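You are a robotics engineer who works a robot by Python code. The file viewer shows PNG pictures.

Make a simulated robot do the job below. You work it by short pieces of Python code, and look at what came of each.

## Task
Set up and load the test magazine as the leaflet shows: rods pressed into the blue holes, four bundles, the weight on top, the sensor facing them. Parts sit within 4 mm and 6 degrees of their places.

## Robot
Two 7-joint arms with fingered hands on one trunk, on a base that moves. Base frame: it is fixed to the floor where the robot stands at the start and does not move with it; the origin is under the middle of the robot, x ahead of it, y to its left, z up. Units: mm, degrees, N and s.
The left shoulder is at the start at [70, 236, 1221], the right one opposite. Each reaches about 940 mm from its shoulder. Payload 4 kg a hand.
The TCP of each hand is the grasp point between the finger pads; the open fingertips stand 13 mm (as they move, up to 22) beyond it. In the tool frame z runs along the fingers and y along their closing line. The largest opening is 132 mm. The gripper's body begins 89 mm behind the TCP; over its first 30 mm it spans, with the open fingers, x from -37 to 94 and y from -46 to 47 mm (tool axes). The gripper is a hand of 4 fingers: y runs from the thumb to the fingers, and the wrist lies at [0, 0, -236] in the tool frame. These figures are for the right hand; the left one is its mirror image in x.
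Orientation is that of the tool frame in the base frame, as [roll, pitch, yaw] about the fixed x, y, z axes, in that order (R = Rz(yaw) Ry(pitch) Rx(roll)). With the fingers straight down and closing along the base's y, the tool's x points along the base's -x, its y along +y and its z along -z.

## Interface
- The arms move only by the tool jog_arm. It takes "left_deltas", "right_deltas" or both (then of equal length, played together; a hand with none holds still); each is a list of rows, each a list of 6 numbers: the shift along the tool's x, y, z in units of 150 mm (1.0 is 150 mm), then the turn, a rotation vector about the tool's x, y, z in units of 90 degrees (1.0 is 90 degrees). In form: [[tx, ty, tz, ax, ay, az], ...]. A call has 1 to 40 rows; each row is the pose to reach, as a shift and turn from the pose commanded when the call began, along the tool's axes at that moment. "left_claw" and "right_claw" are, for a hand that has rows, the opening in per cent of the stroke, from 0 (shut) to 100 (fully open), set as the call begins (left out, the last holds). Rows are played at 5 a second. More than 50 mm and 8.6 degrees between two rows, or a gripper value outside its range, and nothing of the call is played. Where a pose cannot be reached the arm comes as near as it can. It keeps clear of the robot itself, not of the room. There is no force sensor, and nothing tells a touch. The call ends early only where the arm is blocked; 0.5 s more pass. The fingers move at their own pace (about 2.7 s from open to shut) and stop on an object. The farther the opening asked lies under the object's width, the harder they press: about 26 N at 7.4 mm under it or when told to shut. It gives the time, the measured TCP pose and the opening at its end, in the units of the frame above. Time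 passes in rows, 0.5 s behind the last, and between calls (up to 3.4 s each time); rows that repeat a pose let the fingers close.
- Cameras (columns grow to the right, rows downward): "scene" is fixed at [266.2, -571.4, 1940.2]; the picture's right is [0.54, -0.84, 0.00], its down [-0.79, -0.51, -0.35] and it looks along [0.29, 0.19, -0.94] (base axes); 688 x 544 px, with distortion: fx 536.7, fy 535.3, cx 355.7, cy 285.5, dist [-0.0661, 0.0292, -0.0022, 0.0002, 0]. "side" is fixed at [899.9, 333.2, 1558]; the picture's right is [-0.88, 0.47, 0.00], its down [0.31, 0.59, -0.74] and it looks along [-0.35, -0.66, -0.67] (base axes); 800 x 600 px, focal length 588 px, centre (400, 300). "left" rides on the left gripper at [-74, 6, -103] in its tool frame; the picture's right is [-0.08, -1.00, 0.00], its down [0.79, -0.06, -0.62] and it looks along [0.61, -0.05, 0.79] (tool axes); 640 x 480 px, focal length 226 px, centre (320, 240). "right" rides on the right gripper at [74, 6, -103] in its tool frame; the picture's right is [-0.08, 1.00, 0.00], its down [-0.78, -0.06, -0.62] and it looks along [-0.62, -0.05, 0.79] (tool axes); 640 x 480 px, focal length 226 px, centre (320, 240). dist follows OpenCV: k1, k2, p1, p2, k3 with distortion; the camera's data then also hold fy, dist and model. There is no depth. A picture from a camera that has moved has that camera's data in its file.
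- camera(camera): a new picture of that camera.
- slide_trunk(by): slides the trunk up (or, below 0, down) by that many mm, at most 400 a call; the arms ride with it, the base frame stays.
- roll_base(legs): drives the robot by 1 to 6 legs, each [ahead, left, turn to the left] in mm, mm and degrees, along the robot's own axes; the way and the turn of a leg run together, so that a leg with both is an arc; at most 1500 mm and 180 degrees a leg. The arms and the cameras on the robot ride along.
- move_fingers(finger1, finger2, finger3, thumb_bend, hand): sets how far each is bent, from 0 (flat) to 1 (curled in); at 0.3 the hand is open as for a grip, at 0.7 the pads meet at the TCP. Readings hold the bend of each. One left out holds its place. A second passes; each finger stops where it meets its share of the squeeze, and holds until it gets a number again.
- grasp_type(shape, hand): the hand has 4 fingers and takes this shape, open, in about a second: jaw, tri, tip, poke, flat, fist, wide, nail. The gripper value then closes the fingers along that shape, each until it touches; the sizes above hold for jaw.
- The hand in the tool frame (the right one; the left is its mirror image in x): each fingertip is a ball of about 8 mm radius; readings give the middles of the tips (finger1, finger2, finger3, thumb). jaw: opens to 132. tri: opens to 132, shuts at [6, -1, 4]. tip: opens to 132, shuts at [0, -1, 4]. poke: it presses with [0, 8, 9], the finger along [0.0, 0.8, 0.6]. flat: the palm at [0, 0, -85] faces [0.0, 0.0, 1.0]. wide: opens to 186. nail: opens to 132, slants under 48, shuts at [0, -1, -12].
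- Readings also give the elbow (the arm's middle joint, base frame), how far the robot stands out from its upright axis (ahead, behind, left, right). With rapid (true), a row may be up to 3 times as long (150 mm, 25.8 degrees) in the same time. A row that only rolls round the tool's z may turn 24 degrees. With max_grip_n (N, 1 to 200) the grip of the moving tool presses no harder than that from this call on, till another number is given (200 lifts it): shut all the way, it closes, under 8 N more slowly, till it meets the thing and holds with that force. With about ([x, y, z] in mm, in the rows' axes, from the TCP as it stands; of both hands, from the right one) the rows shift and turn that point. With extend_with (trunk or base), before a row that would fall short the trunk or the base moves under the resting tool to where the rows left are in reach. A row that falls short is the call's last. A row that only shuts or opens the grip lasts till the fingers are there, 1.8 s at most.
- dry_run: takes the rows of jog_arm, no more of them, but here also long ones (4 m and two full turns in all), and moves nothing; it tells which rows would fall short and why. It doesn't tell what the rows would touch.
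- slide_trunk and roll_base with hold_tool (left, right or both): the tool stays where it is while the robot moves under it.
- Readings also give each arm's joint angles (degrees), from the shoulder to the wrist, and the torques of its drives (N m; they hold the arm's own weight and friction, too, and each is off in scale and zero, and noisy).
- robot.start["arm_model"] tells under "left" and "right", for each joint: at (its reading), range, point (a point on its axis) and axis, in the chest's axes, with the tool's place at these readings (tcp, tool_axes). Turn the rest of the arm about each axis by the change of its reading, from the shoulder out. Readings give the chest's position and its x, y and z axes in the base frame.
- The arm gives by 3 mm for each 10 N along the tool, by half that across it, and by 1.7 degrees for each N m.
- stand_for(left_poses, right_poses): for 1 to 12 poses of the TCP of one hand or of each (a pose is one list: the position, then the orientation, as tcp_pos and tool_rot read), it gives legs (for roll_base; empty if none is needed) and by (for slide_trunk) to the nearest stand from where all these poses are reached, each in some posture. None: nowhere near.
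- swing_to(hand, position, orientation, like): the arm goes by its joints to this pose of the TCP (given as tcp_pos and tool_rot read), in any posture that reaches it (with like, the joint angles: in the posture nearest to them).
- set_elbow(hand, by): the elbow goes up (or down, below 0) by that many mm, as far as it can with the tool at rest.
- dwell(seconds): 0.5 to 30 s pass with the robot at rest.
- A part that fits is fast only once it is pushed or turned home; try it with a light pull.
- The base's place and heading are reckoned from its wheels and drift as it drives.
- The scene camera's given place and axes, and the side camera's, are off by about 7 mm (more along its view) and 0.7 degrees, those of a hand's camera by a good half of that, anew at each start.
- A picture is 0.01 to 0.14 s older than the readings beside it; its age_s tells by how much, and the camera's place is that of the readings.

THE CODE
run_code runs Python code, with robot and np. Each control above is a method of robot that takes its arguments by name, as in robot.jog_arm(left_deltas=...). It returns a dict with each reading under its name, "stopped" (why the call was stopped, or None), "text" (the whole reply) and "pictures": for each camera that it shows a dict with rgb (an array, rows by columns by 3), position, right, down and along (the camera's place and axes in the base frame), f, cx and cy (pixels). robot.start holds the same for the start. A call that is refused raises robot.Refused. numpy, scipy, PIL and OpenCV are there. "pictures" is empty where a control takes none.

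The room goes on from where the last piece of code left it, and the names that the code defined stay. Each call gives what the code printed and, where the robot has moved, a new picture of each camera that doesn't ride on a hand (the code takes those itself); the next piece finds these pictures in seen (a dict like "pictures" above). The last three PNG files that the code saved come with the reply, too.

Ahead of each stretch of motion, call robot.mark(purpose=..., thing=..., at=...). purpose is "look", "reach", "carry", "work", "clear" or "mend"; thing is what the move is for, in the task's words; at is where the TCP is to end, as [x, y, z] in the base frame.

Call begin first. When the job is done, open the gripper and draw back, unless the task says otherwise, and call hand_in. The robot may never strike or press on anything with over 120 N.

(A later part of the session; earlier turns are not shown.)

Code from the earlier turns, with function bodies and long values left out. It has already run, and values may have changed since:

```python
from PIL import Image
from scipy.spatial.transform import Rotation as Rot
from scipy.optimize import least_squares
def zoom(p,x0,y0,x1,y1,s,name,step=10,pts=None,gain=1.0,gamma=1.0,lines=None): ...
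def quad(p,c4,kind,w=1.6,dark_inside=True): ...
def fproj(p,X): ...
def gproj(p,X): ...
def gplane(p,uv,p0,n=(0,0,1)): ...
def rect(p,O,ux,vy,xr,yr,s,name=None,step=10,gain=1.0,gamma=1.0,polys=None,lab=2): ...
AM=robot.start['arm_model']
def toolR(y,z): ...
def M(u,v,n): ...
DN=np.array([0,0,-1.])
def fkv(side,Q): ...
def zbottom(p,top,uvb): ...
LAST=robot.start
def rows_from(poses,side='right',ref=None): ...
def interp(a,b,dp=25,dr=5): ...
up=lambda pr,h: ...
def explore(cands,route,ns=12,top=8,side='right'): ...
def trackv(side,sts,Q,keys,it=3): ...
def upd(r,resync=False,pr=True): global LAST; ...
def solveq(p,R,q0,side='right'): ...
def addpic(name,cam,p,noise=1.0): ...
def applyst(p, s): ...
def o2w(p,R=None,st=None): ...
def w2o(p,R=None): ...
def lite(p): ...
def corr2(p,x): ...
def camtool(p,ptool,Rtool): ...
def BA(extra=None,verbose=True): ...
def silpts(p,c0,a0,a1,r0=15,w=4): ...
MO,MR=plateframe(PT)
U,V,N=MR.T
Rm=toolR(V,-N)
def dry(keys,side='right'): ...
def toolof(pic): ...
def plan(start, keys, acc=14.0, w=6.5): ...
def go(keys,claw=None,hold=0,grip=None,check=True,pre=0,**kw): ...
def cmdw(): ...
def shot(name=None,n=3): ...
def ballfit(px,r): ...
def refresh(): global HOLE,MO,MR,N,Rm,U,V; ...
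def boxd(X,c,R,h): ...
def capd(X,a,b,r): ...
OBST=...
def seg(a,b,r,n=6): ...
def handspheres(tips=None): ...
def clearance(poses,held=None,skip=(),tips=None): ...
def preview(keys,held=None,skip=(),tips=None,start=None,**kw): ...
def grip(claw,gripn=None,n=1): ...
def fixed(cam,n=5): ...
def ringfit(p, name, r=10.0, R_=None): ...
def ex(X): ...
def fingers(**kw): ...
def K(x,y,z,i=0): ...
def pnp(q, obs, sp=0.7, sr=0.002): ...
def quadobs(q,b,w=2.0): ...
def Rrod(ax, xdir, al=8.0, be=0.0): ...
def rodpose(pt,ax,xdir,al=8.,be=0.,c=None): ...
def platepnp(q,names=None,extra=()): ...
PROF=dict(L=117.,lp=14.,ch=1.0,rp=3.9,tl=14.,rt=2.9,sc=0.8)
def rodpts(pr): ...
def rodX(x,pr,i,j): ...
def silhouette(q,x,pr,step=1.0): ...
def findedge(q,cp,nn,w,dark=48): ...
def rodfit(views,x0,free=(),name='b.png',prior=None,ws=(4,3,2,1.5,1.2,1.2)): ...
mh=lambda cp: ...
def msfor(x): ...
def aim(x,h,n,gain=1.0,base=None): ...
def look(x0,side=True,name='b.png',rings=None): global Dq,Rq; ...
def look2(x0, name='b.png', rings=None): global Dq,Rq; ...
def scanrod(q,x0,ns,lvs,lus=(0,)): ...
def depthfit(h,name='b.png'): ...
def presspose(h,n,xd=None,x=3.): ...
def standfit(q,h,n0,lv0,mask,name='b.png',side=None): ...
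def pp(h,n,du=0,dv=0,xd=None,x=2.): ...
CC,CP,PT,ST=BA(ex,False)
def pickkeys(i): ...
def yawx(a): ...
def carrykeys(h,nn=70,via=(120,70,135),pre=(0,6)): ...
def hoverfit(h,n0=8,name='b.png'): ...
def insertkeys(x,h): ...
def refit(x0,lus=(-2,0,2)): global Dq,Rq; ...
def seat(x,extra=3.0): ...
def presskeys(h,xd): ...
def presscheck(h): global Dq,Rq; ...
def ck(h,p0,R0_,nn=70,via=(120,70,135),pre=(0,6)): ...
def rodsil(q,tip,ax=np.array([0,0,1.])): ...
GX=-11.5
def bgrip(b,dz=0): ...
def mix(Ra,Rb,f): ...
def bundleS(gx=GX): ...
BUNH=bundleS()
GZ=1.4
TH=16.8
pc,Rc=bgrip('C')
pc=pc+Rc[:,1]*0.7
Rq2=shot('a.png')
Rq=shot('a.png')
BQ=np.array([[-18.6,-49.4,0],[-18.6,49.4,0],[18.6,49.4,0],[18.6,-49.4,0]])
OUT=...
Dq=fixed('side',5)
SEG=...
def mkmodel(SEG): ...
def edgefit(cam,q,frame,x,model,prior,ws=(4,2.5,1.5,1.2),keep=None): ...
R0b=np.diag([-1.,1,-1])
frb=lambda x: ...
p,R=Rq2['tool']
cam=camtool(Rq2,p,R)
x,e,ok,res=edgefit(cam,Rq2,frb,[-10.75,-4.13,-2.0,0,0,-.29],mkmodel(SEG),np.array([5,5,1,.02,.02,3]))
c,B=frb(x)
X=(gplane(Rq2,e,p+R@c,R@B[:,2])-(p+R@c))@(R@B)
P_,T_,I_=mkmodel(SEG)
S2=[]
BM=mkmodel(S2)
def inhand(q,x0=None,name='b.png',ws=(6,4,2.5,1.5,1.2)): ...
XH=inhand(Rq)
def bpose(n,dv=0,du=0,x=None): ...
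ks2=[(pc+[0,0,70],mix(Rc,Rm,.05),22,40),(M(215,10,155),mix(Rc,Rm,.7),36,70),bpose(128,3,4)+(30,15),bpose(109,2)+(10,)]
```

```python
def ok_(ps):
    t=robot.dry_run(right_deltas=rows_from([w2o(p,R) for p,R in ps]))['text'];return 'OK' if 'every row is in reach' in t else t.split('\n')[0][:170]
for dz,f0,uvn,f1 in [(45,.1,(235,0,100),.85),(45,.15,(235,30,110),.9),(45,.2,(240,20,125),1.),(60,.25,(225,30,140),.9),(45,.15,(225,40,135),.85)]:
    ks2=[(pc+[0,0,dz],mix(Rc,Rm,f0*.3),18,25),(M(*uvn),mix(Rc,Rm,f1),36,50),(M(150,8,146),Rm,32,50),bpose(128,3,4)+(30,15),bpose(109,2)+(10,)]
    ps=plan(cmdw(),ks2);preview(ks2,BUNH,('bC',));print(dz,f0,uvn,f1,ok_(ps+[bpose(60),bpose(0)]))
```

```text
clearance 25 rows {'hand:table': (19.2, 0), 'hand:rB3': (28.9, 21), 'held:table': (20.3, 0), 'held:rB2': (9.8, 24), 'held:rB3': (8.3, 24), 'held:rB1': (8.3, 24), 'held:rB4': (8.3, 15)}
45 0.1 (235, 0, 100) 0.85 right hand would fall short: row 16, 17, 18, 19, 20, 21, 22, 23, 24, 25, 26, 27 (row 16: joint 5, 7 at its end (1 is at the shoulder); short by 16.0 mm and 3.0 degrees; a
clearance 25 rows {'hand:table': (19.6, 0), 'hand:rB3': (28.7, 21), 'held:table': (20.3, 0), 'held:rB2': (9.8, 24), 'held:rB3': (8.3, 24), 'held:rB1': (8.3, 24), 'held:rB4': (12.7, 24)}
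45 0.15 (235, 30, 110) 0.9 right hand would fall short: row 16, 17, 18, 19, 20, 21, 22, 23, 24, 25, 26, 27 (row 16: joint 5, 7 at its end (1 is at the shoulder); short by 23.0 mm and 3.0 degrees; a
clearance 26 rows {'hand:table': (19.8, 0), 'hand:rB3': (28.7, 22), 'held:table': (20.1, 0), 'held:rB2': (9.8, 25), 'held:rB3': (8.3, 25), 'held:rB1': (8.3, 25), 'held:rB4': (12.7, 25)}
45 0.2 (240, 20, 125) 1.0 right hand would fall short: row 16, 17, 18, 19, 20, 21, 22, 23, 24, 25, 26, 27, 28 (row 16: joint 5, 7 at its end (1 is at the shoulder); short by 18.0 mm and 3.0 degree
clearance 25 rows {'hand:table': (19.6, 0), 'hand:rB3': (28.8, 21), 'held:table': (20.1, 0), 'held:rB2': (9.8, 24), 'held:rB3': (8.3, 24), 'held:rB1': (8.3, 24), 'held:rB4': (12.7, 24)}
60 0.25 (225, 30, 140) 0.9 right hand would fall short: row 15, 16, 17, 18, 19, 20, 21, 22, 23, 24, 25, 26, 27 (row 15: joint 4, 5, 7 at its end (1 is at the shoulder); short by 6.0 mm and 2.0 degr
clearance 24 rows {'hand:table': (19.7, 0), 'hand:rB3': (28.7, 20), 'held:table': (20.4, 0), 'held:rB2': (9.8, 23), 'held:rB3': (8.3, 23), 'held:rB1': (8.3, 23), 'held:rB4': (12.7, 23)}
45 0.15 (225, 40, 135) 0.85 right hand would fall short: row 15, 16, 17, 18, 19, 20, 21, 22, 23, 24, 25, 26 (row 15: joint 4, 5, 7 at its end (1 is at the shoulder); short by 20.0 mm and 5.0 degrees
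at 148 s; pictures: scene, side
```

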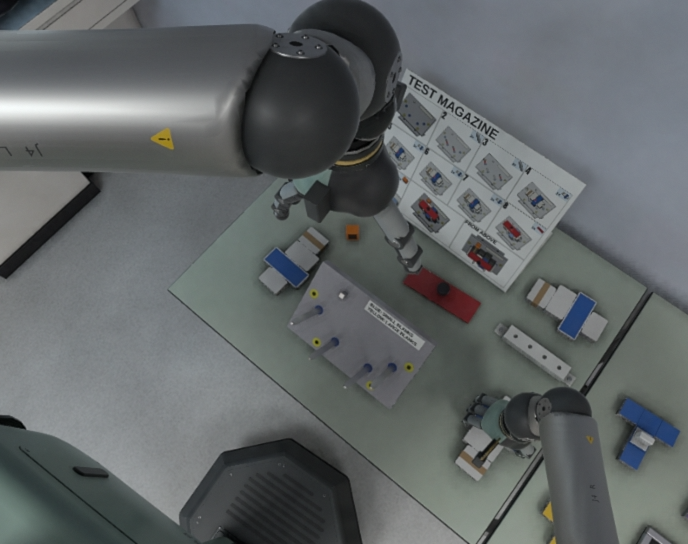

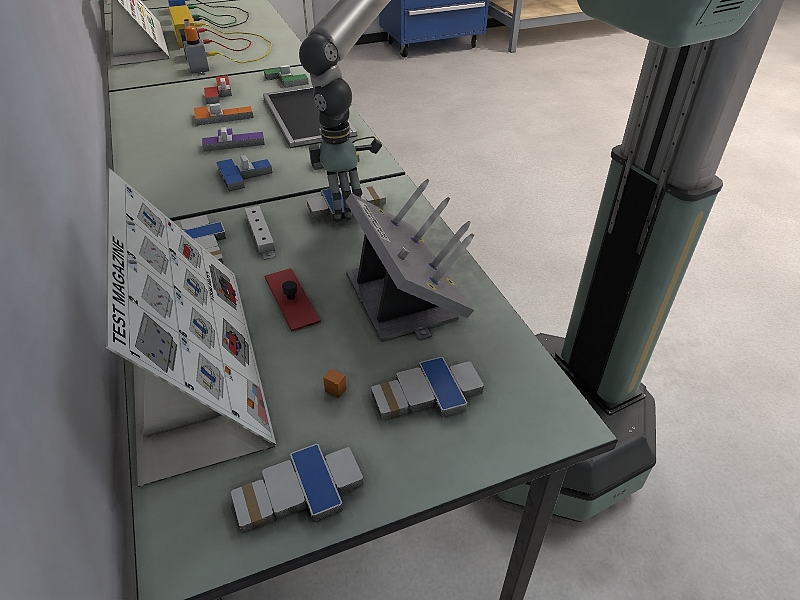

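```python
def fkw(Q,side='right'):
    c=np.array(LAST['chest position']);A=np.array(LAST['chest axes']).T
    pc_,Rc_,pts,_=fkv(side,np.atleast_2d(np.array(Q,float)));return [o2w(c+A@p,A@R) for p,R in zip(pc_,Rc_)],pts@A.T+c
qn=np.array(LAST['right_joint angles']);print(qn,AM['right']['range'])
def swingpath(q0,q1,n=25): return fkw([q0+(q1-q0)*f for f in np.linspace(0,1,n)])[0]
tgt=bpose(128,3,0)
for dz in (10,50,90):
    q0=solveq(*w2o(pc+[0,0,dz],Rc),qn)[0]
    for seed in ([40,20,-90,115,0,-105,95],[30,25,-70,115,10,-105,75],[50,25,-105,115,-10,-105,115]):
        q1,e,m,cl=solveq(*w2o(*tgt),seed);ps=swingpath(q0,q1);print(dz,q0.round(),q1.round(),round(m),round(cl));clearance(ps,BUNH,('bC',))
print(np.array([(p-MO)@MR for p,R in ps])[::2].round())
```

```text
[ 52.3  47.3 -78.6  78.8 -67.3 -20.8  32.8] [[-66.0, 170.0], [-23.0, 147.0], [-147.0, 147.0], [2.0, 144.0], [-84.0, 84.0], [-115.0, 115.0], [-172.0, 172.0]]
10 [ 52.  47. -79.  78. -67. -20.  32.] [  40.   24.  -90.  127.    0. -107.   95.] 8 71
clearance 25 rows {'hand:table': (3.4, 3), 'hand:plate': (-21.9, 9), 'hand:foot': (-27.7, 10), 'hand:rB2': (10.7, 16), 'hand:rB3': (-12.0, 19), 'hand:rB4': (-15.7, 11), 'held:table': (-13.7, 6), 'held:plate': (-18.2, 15), 'held:foot': (-47.6, 11), 'held:rB2': (-14.1, 17), 'held:rB3': (-0.9, 22), 'held:rB1': (0.8, 22), 'held:rB4': (0.6, 16)}
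10 [ 52.  47. -79.  78. -67. -20.  32.] [  41.   24.  -91.  127.    2. -107.   94.] 8 71
clearance 25 rows {'hand:table': (3.7, 3), 'hand:plate': (-21.8, 9), 'hand:foot': (-28.1, 9), 'hand:rB2': (11.5, 16), 'hand:rB3': (-10.2, 19), 'hand:rB4': (-16.3, 15), 'held:table': (-13.5, 5), 'held:plate': (-18.1, 15), 'held:foot': (-47.7, 11), 'held:post': (30.0, 17), 'held:rB2': (-11.4, 17), 'held:rB3': (-0.0, 22), 'held:rB1': (0.7, 22), 'held:rB4': (3.3, 16)}
10 [ 52.  47. -79.  78. -67. -20.  32.] [  38.   24.  -87.  127.   -4. -107.   96.] 8 71
clearance 25 rows {'hand:table': (2.9, 3), 'hand:plate': (-21.7, 9), 'hand:foot': (-30.7, 10), 'hand:rB2': (9.3, 16), 'hand:rB3': (-15.2, 19), 'hand:rB4': (-18.9, 11), 'held:table': (-14.3, 6), 'held:plate': (-18.3, 15), 'held:foot': (-47.0, 11), 'held:rB2': (-9.2, 17), 'held:rB3': (-2.6, 22), 'held:rB1': (0.9, 22), 'held:rB4': (-4.7, 16)}
50 [ 55.  50. -77.  84. -72. -20.  36.] [  40.   24.  -90.  127.    0. -107.   95.] 8 71
clearance 25 rows {'hand:plate': (-21.5, 9), 'hand:foot': (-12.9, 9), 'hand:rB2': (22.7, 16), 'hand:rB3': (-6.3, 19), 'hand:rB4': (-17.2, 10), 'held:table': (15.3, 6), 'held:plate': (-18.2, 14), 'held:foot': (-40.1, 10), 'held:rB2': (-4.9, 17), 'held:rB3': (1.8, 22), 'held:rB1': (2.4, 22), 'held:rB4': (4.1, 15)}
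50 [ 55.  50. -77.  84. -72. -20.  36.] [  41.   24.  -91.  127.    2. -107.   94.] 8 71
clearance 25 rows {'hand:plate': (-21.4, 9), 'hand:foot': (-11.6, 9), 'hand:rB2': (23.5, 16), 'hand:rB3': (-4.6, 19), 'hand:rB4': (-19.1, 10), 'held:table': (15.6, 6), 'held:plate': (-18.2, 14), 'held:foot': (-39.1, 10), 'held:post': (29.8, 17), 'held:rB2': (-2.4, 17), 'held:rB3': (2.7, 22), 'held:rB1': (2.6, 22), 'held:rB4': (6.7, 15)}
50 [ 55.  50. -77.  84. -72. -20.  36.] [  38.   24.  -87.  127.   -4. -107.   96.] 8 71
clearance 25 rows {'hand:plate': (-21.6, 9), 'hand:foot': (-15.5, 9), 'hand:rB2': (21.2, 16), 'hand:rB3': (-9.6, 19), 'hand:rB4': (-16.7, 11), 'held:table': (14.6, 7), 'held:plate': (-18.3, 14), 'held:foot': (-39.6, 10), 'held:rB2': (-9.6, 17), 'held:rB3': (0.2, 22), 'held:rB1': (2.3, 22), 'held:rB4': (-1.1, 15)}
90 [ 58.  52. -75.  89. -78. -19.  40.] [  40.   24.  -90.  127.    0. -107.   95.] 8 71
clearance 25 rows {'hand:plate': (-19.7, 11), 'hand:foot': (5.8, 8), 'hand:rB3': (0.8, 19), 'hand:rB4': (-13.1, 10), 'held:plate': (-18.2, 13), 'held:foot': (-23.9, 11), 'held:rB2': (4.7, 17), 'held:rB3': (4.5, 12), 'held:rB1': (4.5, 22), 'held:rB4': (8.6, 22)}
90 [ 58.  52. -75.  89. -78. -19.  40.] [  41.   24.  -91.  127.    2. -107.   94.] 8 71
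clearance 25 rows {'hand:plate': (-19.6, 11), 'hand:foot': (6.9, 8), 'hand:rB3': (2.3, 19), 'hand:rB4': (-12.0, 10), 'held:plate': (-18.2, 13), 'held:foot': (-22.9, 11), 'held:rB2': (7.1, 17), 'held:rB3': (5.8, 22), 'held:rB1': (4.7, 22), 'held:rB4': (9.2, 22)}
90 [ 58.  52. -75.  89. -78. -19.  40.] [  38.   24.  -87.  127.   -4. -107.   96.] 8 71
clearance 25 rows {'hand:plate': (-19.8, 8), 'hand:foot': (3.9, 8), 'hand:rB3': (-2.3, 19), 'hand:rB4': (-14.7, 10), 'held:plate': (-18.2, 13), 'held:foot': (-25.9, 11), 'held:rB2': (-0.0, 17), 'held:rB3': (2.6, 12), 'held:rB1': (4.0, 22), 'held:rB4': (7.4, 22)}
[[323.  28. -20.]
 [285.  34. -39.]
 [244.  39. -50.]
 [203.  44. -53.]
 [162.  48. -48.]
 [125.  51. -37.]
 [ 92.  52. -19.]
 [ 64.  50.   3.]
 [ 43.  46.  28.]
 [ 27.  40.  55.]
 [ 18.  29.  84.]
 [ 14.  15. 113.]
 [ 14.  -2. 142.]]
at 148 s; pictures: none, as the robot has not moved
```

```python
def ori(yaw,tilt):
    # fractions of the yaw and of the tilt from the pick to the plate
    Rd=toolR(np.cross(DN,-U),DN);Ry=mix(Rc,Rd,yaw);return Rot.from_rotvec(U*np.radians(40)*tilt*np.sign(Rot.from_matrix(Rm@Rd.T).as_rotvec()@U)).as_matrix()@Ry
print(np.degrees(Rot.from_matrix(ori(1,1).T@Rm).magnitude()))
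import time;t0=time.time()
res=[]
for y1,t1,y2,t2 in [(.1,.1,.75,.75),(.0,.4,.5,1),(.3,0,1,.5),(.3,0,1,.1),(0,.3,.2,.9),(.1,.1,.5,.5),(.1,.1,.3,.3)]:
  for uvn in [(235,0,85),(235,70,100),(235,-60,100)]:
    ks2=[(pc+[0,0,55],ori(y1,t1),18,25),(M(*uvn),ori(y2,t2),36,50),(M(165,uvn[1]*.5,146),ori(min(1,y2+.4),min(1,t2+.4)),32,50),bpose(128,3,4)+(30,15),bpose(109,2)+(10,)]
    ps=plan(cmdw(),ks2);o=ok_(ps+[bpose(60),bpose(0)]);print((y1,t1,y2,t2),uvn,len(ps),o[o.find('(row'):][:70] if o!='OK' else o)
print(time.time()-t0)
```

```text
0.03852351954059086
(0.1, 0.1, 0.75, 0.75) (235, 0, 85) 24 (row 14: joint 5, 7 at its end (1 is at the shoulder); short by 5.0 mm
(0.1, 0.1, 0.75, 0.75) (235, 70, 100) 24 (row 14: joint 5, 7 at its end (1 is at the shoulder); short by 4.0 mm
(0.1, 0.1, 0.75, 0.75) (235, -60, 100) 24 OK
(0.0, 0.4, 0.5, 1) (235, 0, 85) 23 OK
(0.0, 0.4, 0.5, 1) (235, 70, 100) 23 (row 14: joint 5, 7 at its end (1 is at the shoulder); short by 17.0 m
(0.0, 0.4, 0.5, 1) (235, -60, 100) 23 (row 15: the arm would meet the robot's body; short by 13.0 mm and 5.0
(0.3, 0, 1, 0.5) (235, 0, 85) 26 (row 16: joint 5, 7 at its end (1 is at the shoulder); short by 17.0 m
(0.3, 0, 1, 0.5) (235, 70, 100) 26 (row 16: joint 5, 7 at its end (1 is at the shoulder); short by 18.0 m
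(0.3, 0, 1, 0.5) (235, -60, 100) 26 (row 16: joint 5, 7 at its end (1 is at the shoulder); short by 23.0 m
(0.3, 0, 1, 0.1) (235, 0, 85) 25 (row 16: joint 5, 7 at its end (1 is at the shoulder); short by 14.0 m
(0.3, 0, 1, 0.1) (235, 70, 100) 25 (row 16: joint 5, 7 at its end (1 is at the shoulder); short by 9.0 mm
(0.3, 0, 1, 0.1) (235, -60, 100) 25 (row 15: joint 5, 7 at its end (1 is at the shoulder); short by 8.0 mm
(0, 0.3, 0.2, 0.9) (235, 0, 85) 20 OK
(0, 0.3, 0.2, 0.9) (235, 70, 100) 21 (row 12: joint 5, 7 at its end (1 is at the shoulder); short by 9.0 mm
(0, 0.3, 0.2, 0.9) (235, -60, 100) 21 OK
(0.1, 0.1, 0.5, 0.5) (235, 0, 85) 21 (row 13: joint 5, 7 at its end (1 is at the shoulder); short by 15.0 m
(0.1, 0.1, 0.5, 0.5) (235, 70, 100) 21 (row 13: joint 5, 7 at its end (1 is at the shoulder); short by 10.0 m
(0.1, 0.1, 0.5, 0.5) (235, -60, 100) 21 (row 12: joint 5, 7 at its end (1 is at the shoulder); short by 9.0 mm
(0.1, 0.1, 0.3, 0.3) (235, 0, 85) 20 (row 13: joint 5, 7 at its end (1 is at the shoulder); short by 16.0 m
(0.1, 0.1, 0.3, 0.3) (235, 70, 100) 21 (row 14: joint 5, 7 at its end (1 is at the shoulder); short by 11.0 m
(0.1, 0.1, 0.3, 0.3) (235, -60, 100) 20 (row 13: joint 5, 7 at its end (1 is at the shoulder); short by 21.0 m
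18.508687257766724
at 148 s; pictures: scene, side
```

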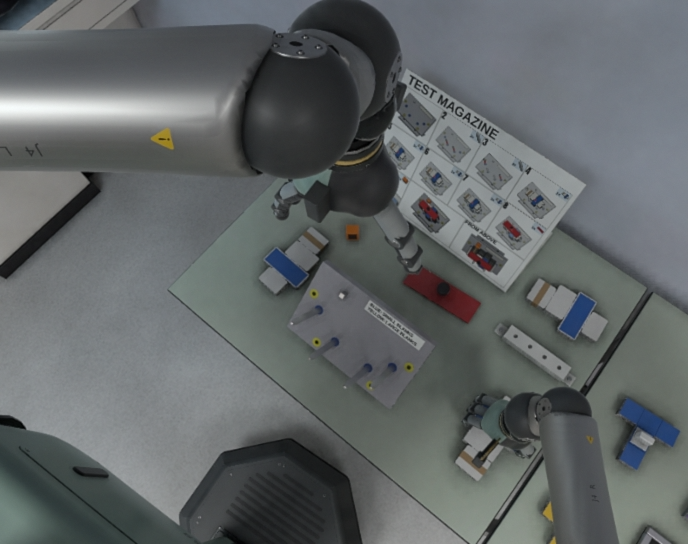

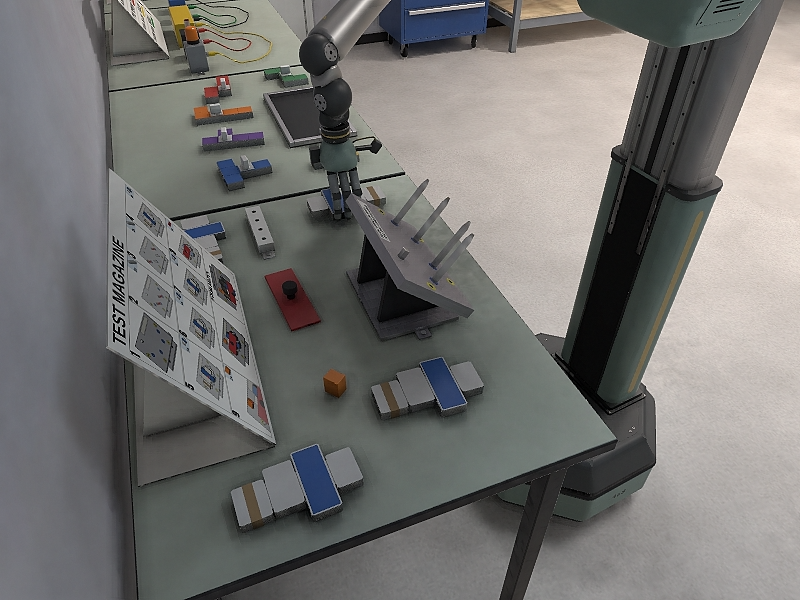

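```python
ks2=[(pc+[0,0,60],ori(0,.3),18,25),(M(235,-25,95),ori(.2,.9),34,50),(M(165,-12,148),ori(.6,1),32,50),bpose(130,3,4)+(28,15),bpose(109,2)+(10,)]
ps=plan(cmdw(),ks2);preview(ks2,BUNH,('bC',));o=ok_(ps+[bpose(60),bpose(0)]);print(o)
X=np.concatenate([p+BUNH[:,:3]@R.T for p,R in ps[:-3]]);mn={k:round(float((f(X)-8.3).min()),1) for k,f in OBST.items() if k!='bC'};print(mn)
if o=='OK' and min(mn.values())>9:
    del OBST['bC']
    go(ks2)
    Rq=shot('a.png');XH=inhand(Rq,XH)
    Dq=fixed('side',4);zoom(Dq,360,130,520,300,6,'c.png',gain=1.3)
```

```text
clearance 21 rows {'hand:table': (19.1, 0), 'held:table': (17.1, 0), 'held:rB2': (9.8, 20), 'held:rB3': (8.3, 20), 'held:rB1': (8.3, 20), 'held:rB4': (12.7, 20)}
OK
{'table': 17.1, 'plate': 86.7, 'foot': 105.4, 'post': 121.5, 'leaflet': 234.8, 'weight': 239.0, 'sensor': 334.0, 'rack': 106.9, 'bA': 231.7, 'bB': 412.6, 'bD': 192.9, 'rB2': 25.7, 'rB3': 25.2, 'rB1': 44.1, 'rB4': 25.5}
rows 21
t 152.4 stopped None tcp [410.8, -421.8, 1017.3] [139.7, -0.3, 83.5] gap 90.3 q [14.6, 13.7, -54.6, 122.6, -58.0, -108.5, 117.3]
   tips [[23.0, 45.1, 4.6], [0.2, 56.2, 6.2], [-23.5, 55.7, 5.1], [0.0, -60.3, 3.1]] tau [6.32, -4.16, 3.0, 8.4, 0.43, -0.27, 0.04] base [-9.9, -409.9, -0.2] chest [-3.6, -412.6, 1422.4]
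   off [ 0.8  0.4 -0.3] [ 0.1  0.1 -0. ]
tool-cmd (tool axes) [1.18 1.37 0.89] [ 0.1  -0.07  0.03]
in hand [-10.66  -1.44  -2.33   0.26  -0.36  -0.39] n 285 res 0.12
at 152 s; pictures: scene, side, a.png, b.png, c.png
```

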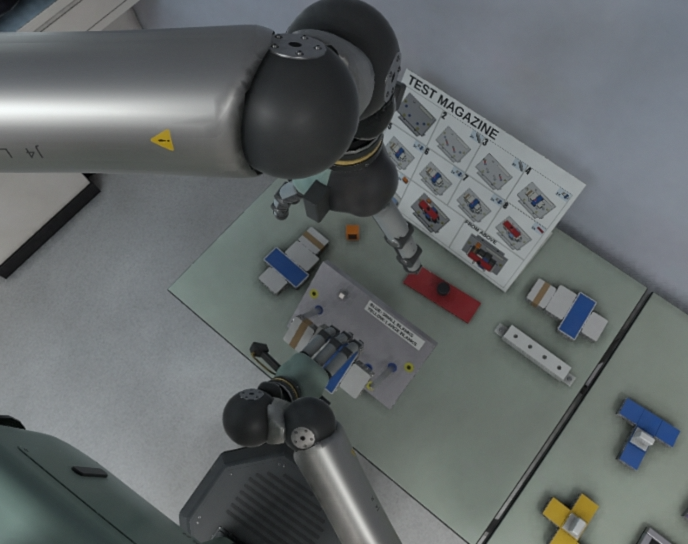

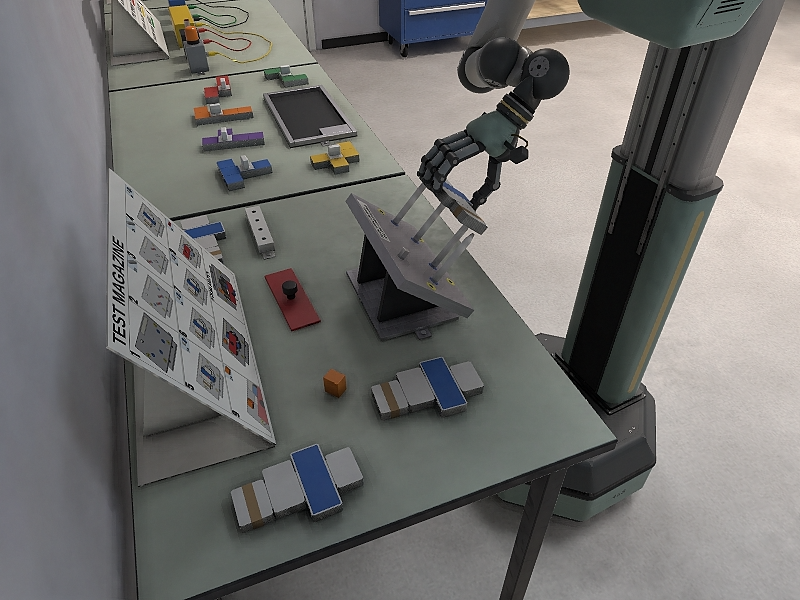

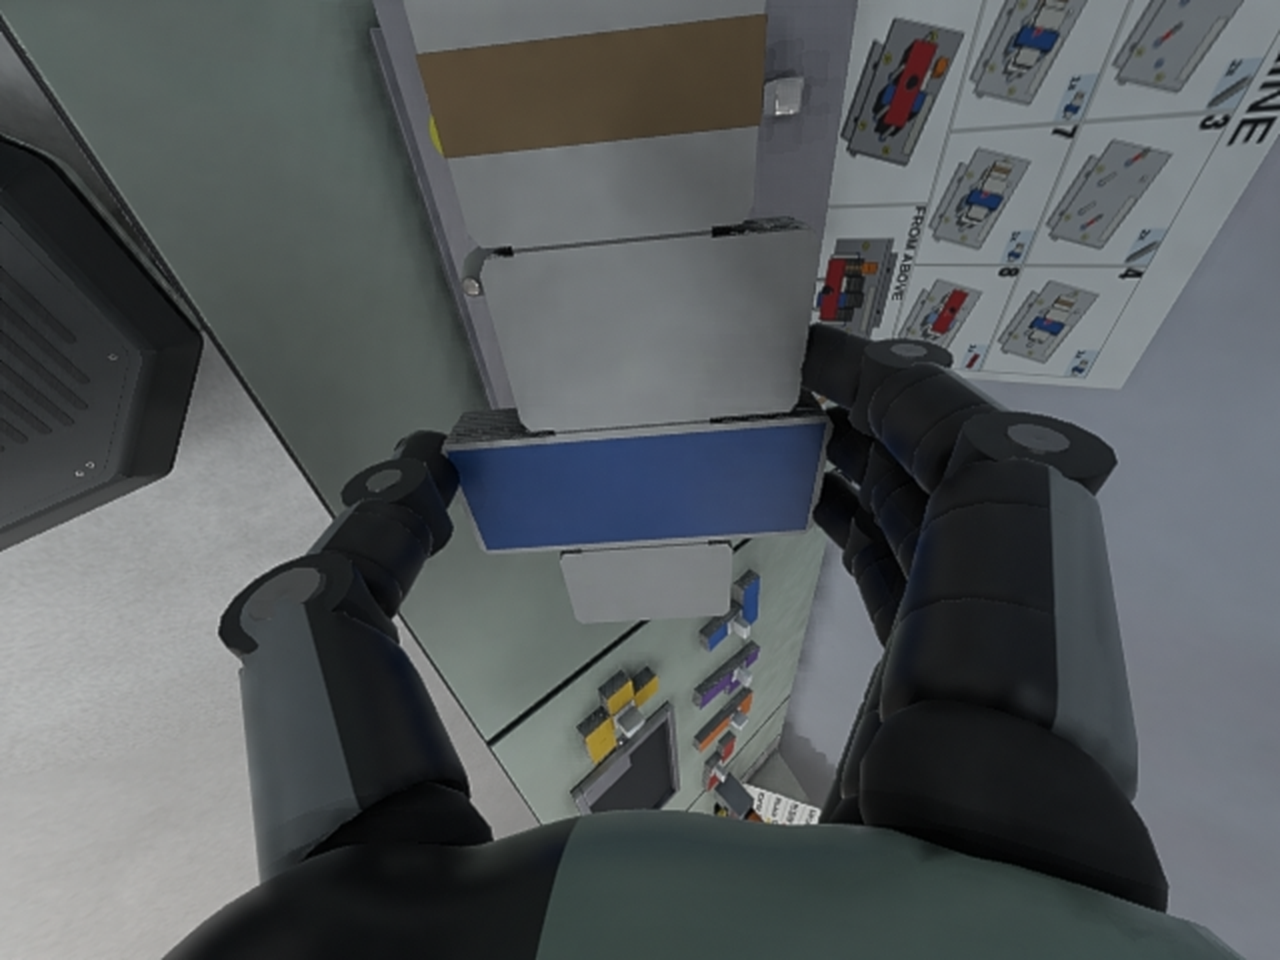

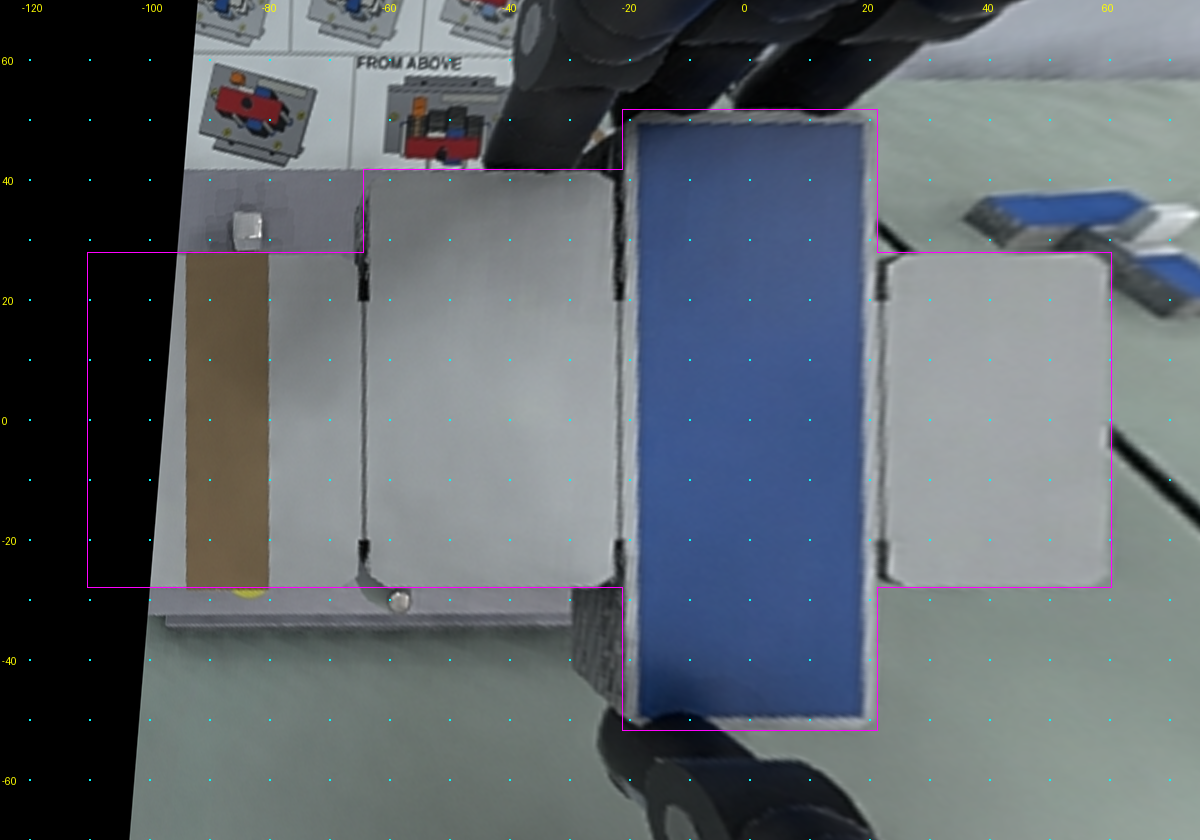

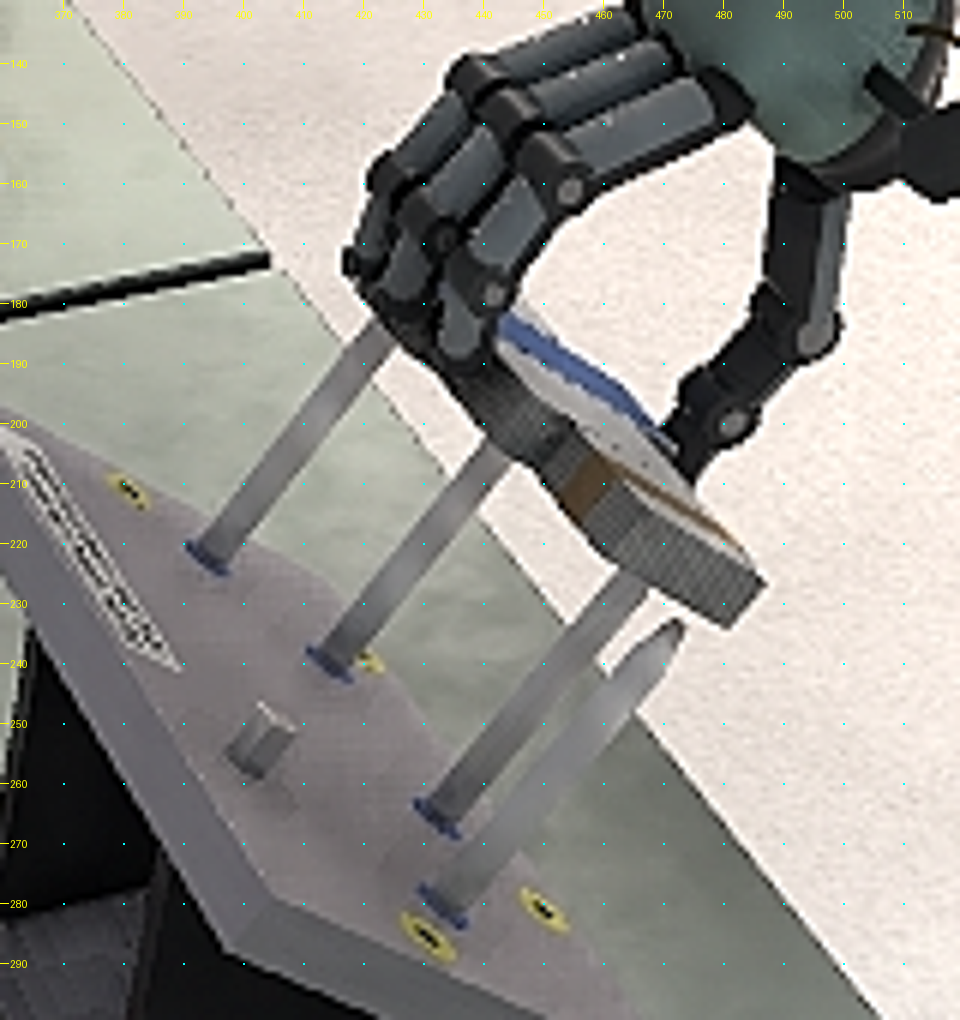

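```python
print(LAST['right_elbow'])
TIPN=103.3
tipB2=M(*HOLE['B2'],TIPN);ptop=PT['post'];print((ptop-MO)@MR)
def circ(c,r,n=40): a=np.linspace(0,2*np.pi,n);return c+r*(np.cos(a)[:,None]*U+np.sin(a)[:,None]*V)
def sq(c,r): return c+r*np.array([U+V,U-V,-U-V,V-U,U+V])
uv=gproj(Rq,[tipB2,ptop]);print(uv)
a=uv[0].astype(int);i1=zoom(Rq,a[0]-15,a[1]-20,a[0]+20,a[1]+15,18,None,gain=1.6,lines=[gproj(Rq,circ(tipB2,2.6))])
a=uv[1].astype(int);i2=zoom(Rq,a[0]-18,a[1]-18,a[0]+17,a[1]+17,18,None,gain=1.6,lines=[gproj(Rq,sq(ptop,5))])
o=Image.new('RGB',(1260,630));o.paste(i1,(0,0));o.paste(i2,(630,0));o.save('a.png')
def bworld(q,x):
    p,R=q['tool'];c,B=frb(x);return p+R@c,R@B
def blines(q,c,B): 
    o=np.c_[OUT,np.zeros(len(OUT))];return [gproj(q,c+o@B.T),gproj(q,c+(o-[0,0,TH])@B.T)]
c,B=bworld(Rq,XH);print('bundle in plate',(c-MO)@MR,np.degrees(Rot.from_matrix(MR.T@B).as_rotvec()))
zoom(Dq,410,165,500,250,12,'c.png',gain=1.3,lines=blines(Dq,c,B))
Sq=fixed('scene',5);zoom(Sq,275,300,400,410,9,'b.png',gain=1.4,lines=blines(Sq,c,B)[:1])
```

```text
[167.3, -704.7, 1096.2]
[-61.59  57.58  17.12]
[[236.7  142.59]
 [393.85  48.97]]
bundle in plate [ 23.8   -3.28 124.95] [ 0.11 -0.44 -0.  ]
at 152 s; pictures: a.png, c.png, b.png
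```

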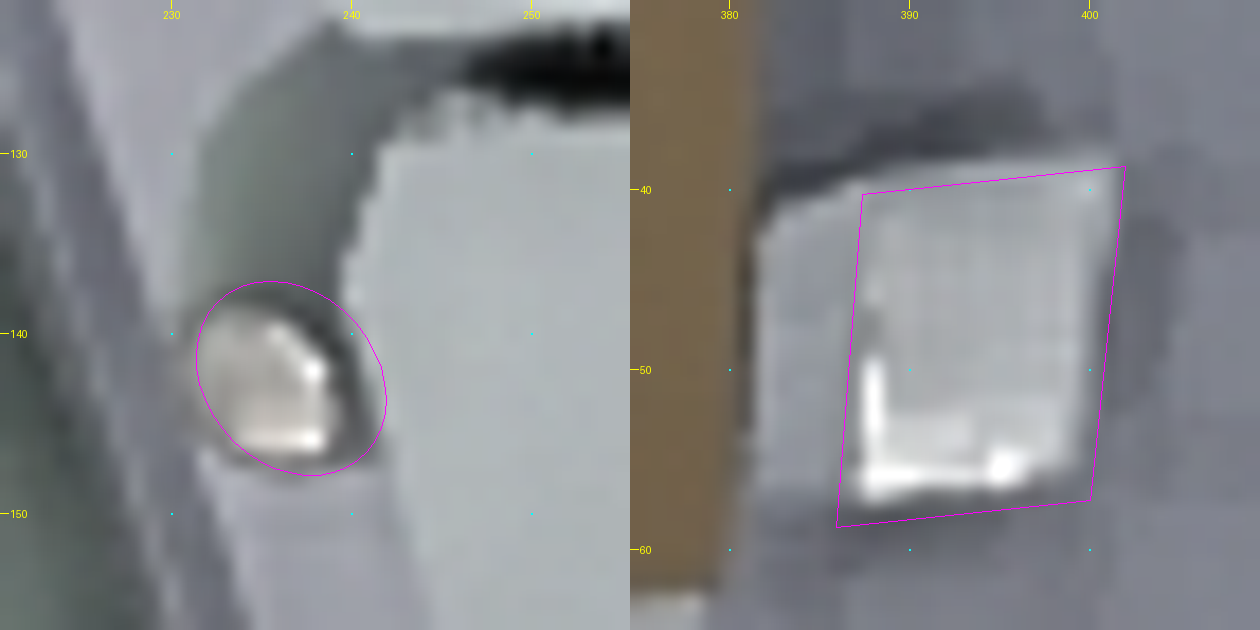

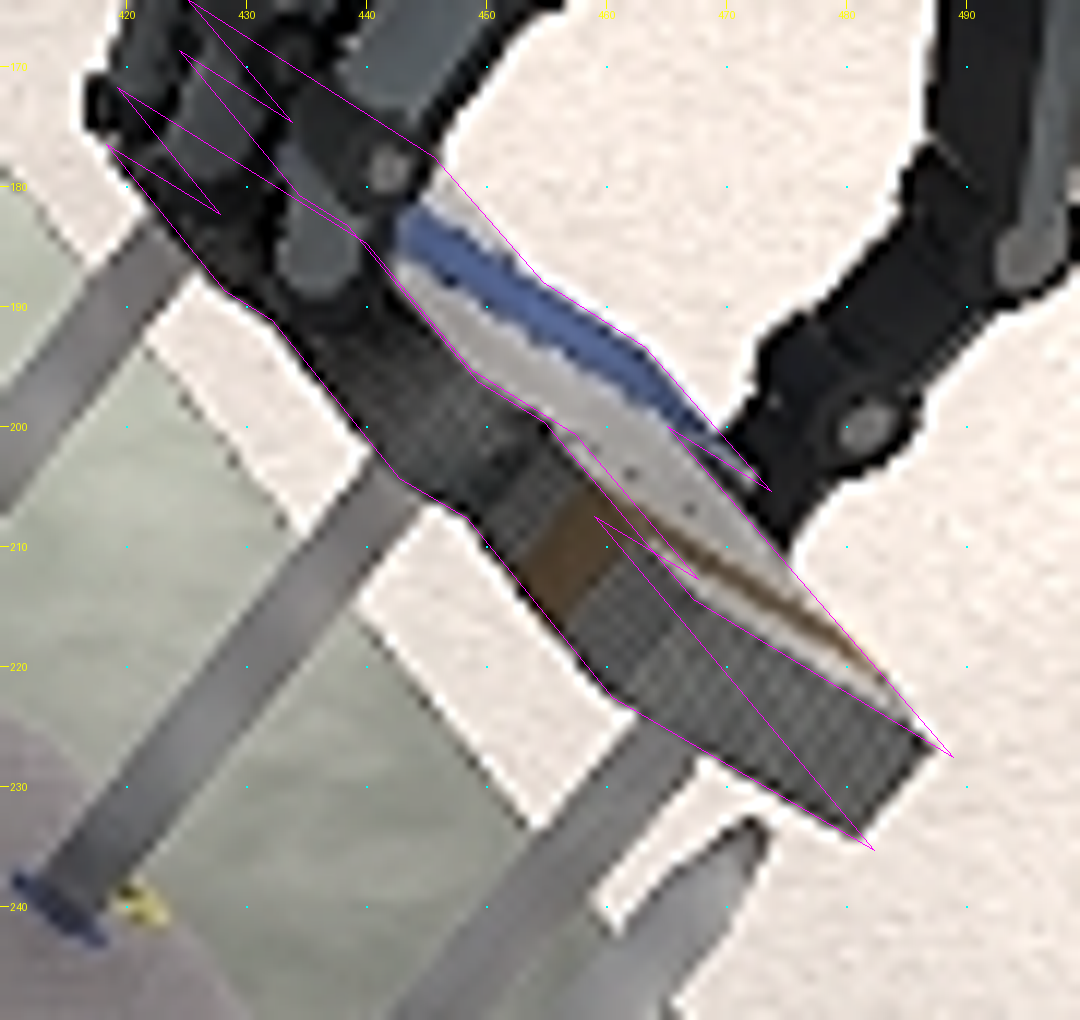

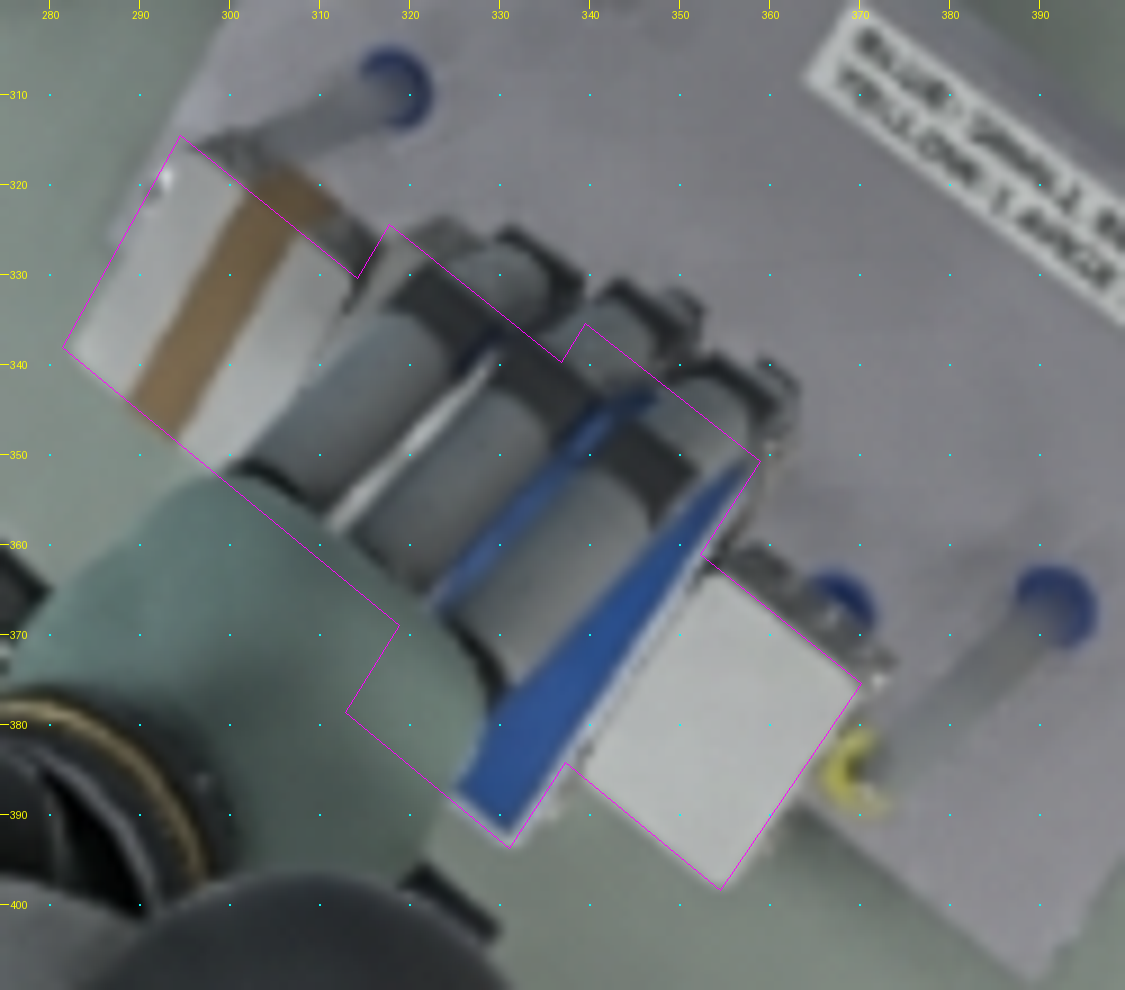

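```python
DU,DV=1.2,-1.0
go([bpose(103,1.8+DV,DU)+(4,2),bpose(74,1.5+DV,DU)+(7,)])
Rq=shot('a.png');XH=inhand(Rq,XH,None,ws=(3,2,1.5,1.2))
c,B=bworld(Rq,XH);print('bundle in plate',(c-MO)@MR,np.degrees(Rot.from_matrix(MR.T@B).as_rotvec()))
Dq=fixed('side',4);zoom(Dq,390,160,500,270,10,'c.png',gain=1.3,lines=blines(Dq,c,B)+[silhouette(Dq,np.array([*HOLE[k],-15,0,0]),PROF,.5)[0] for k in('B1','B2','B3','B4')])
Sq=fixed('scene',5);zoom(Sq,275,295,400,405,9,'b.png',gain=1.4,lines=blines(Sq,c,B)[:1])
```

```text
rows 6
t 153.9 stopped None tcp [432.6, -427.0, 989.6] [139.7, -0.3, 83.5] gap 90.2 q [19.8, 16.2, -57.9, 117.0, -61.4, -102.6, 125.5]
   tips [[23.0, 45.1, 4.6], [0.2, 56.2, 6.2], [-23.5, 55.7, 5.1], [0.0, -60.3, 3.1]] tau [8.71, -2.74, 3.83, 8.03, 0.38, -0.43, 0.05] base [-9.9, -409.9, -0.2] chest [-3.4, -412.2, 1422.5]
   off [ 1.5 -1.1 -0.4] [-0.2 -0.  -0.3]
tool-cmd (tool axes) [0.29 0.62 0.05] [-0.12 -0.32  0.11]
in hand [-10.63  -1.46  -2.33   0.27  -0.37  -0.38] n 281 res 0.1
bundle in plate [26.07 -5.43 90.81] [ 0.11 -0.32 -0.11]
at 154 s; pictures: scene, side, a.png, c.png, b.png
```

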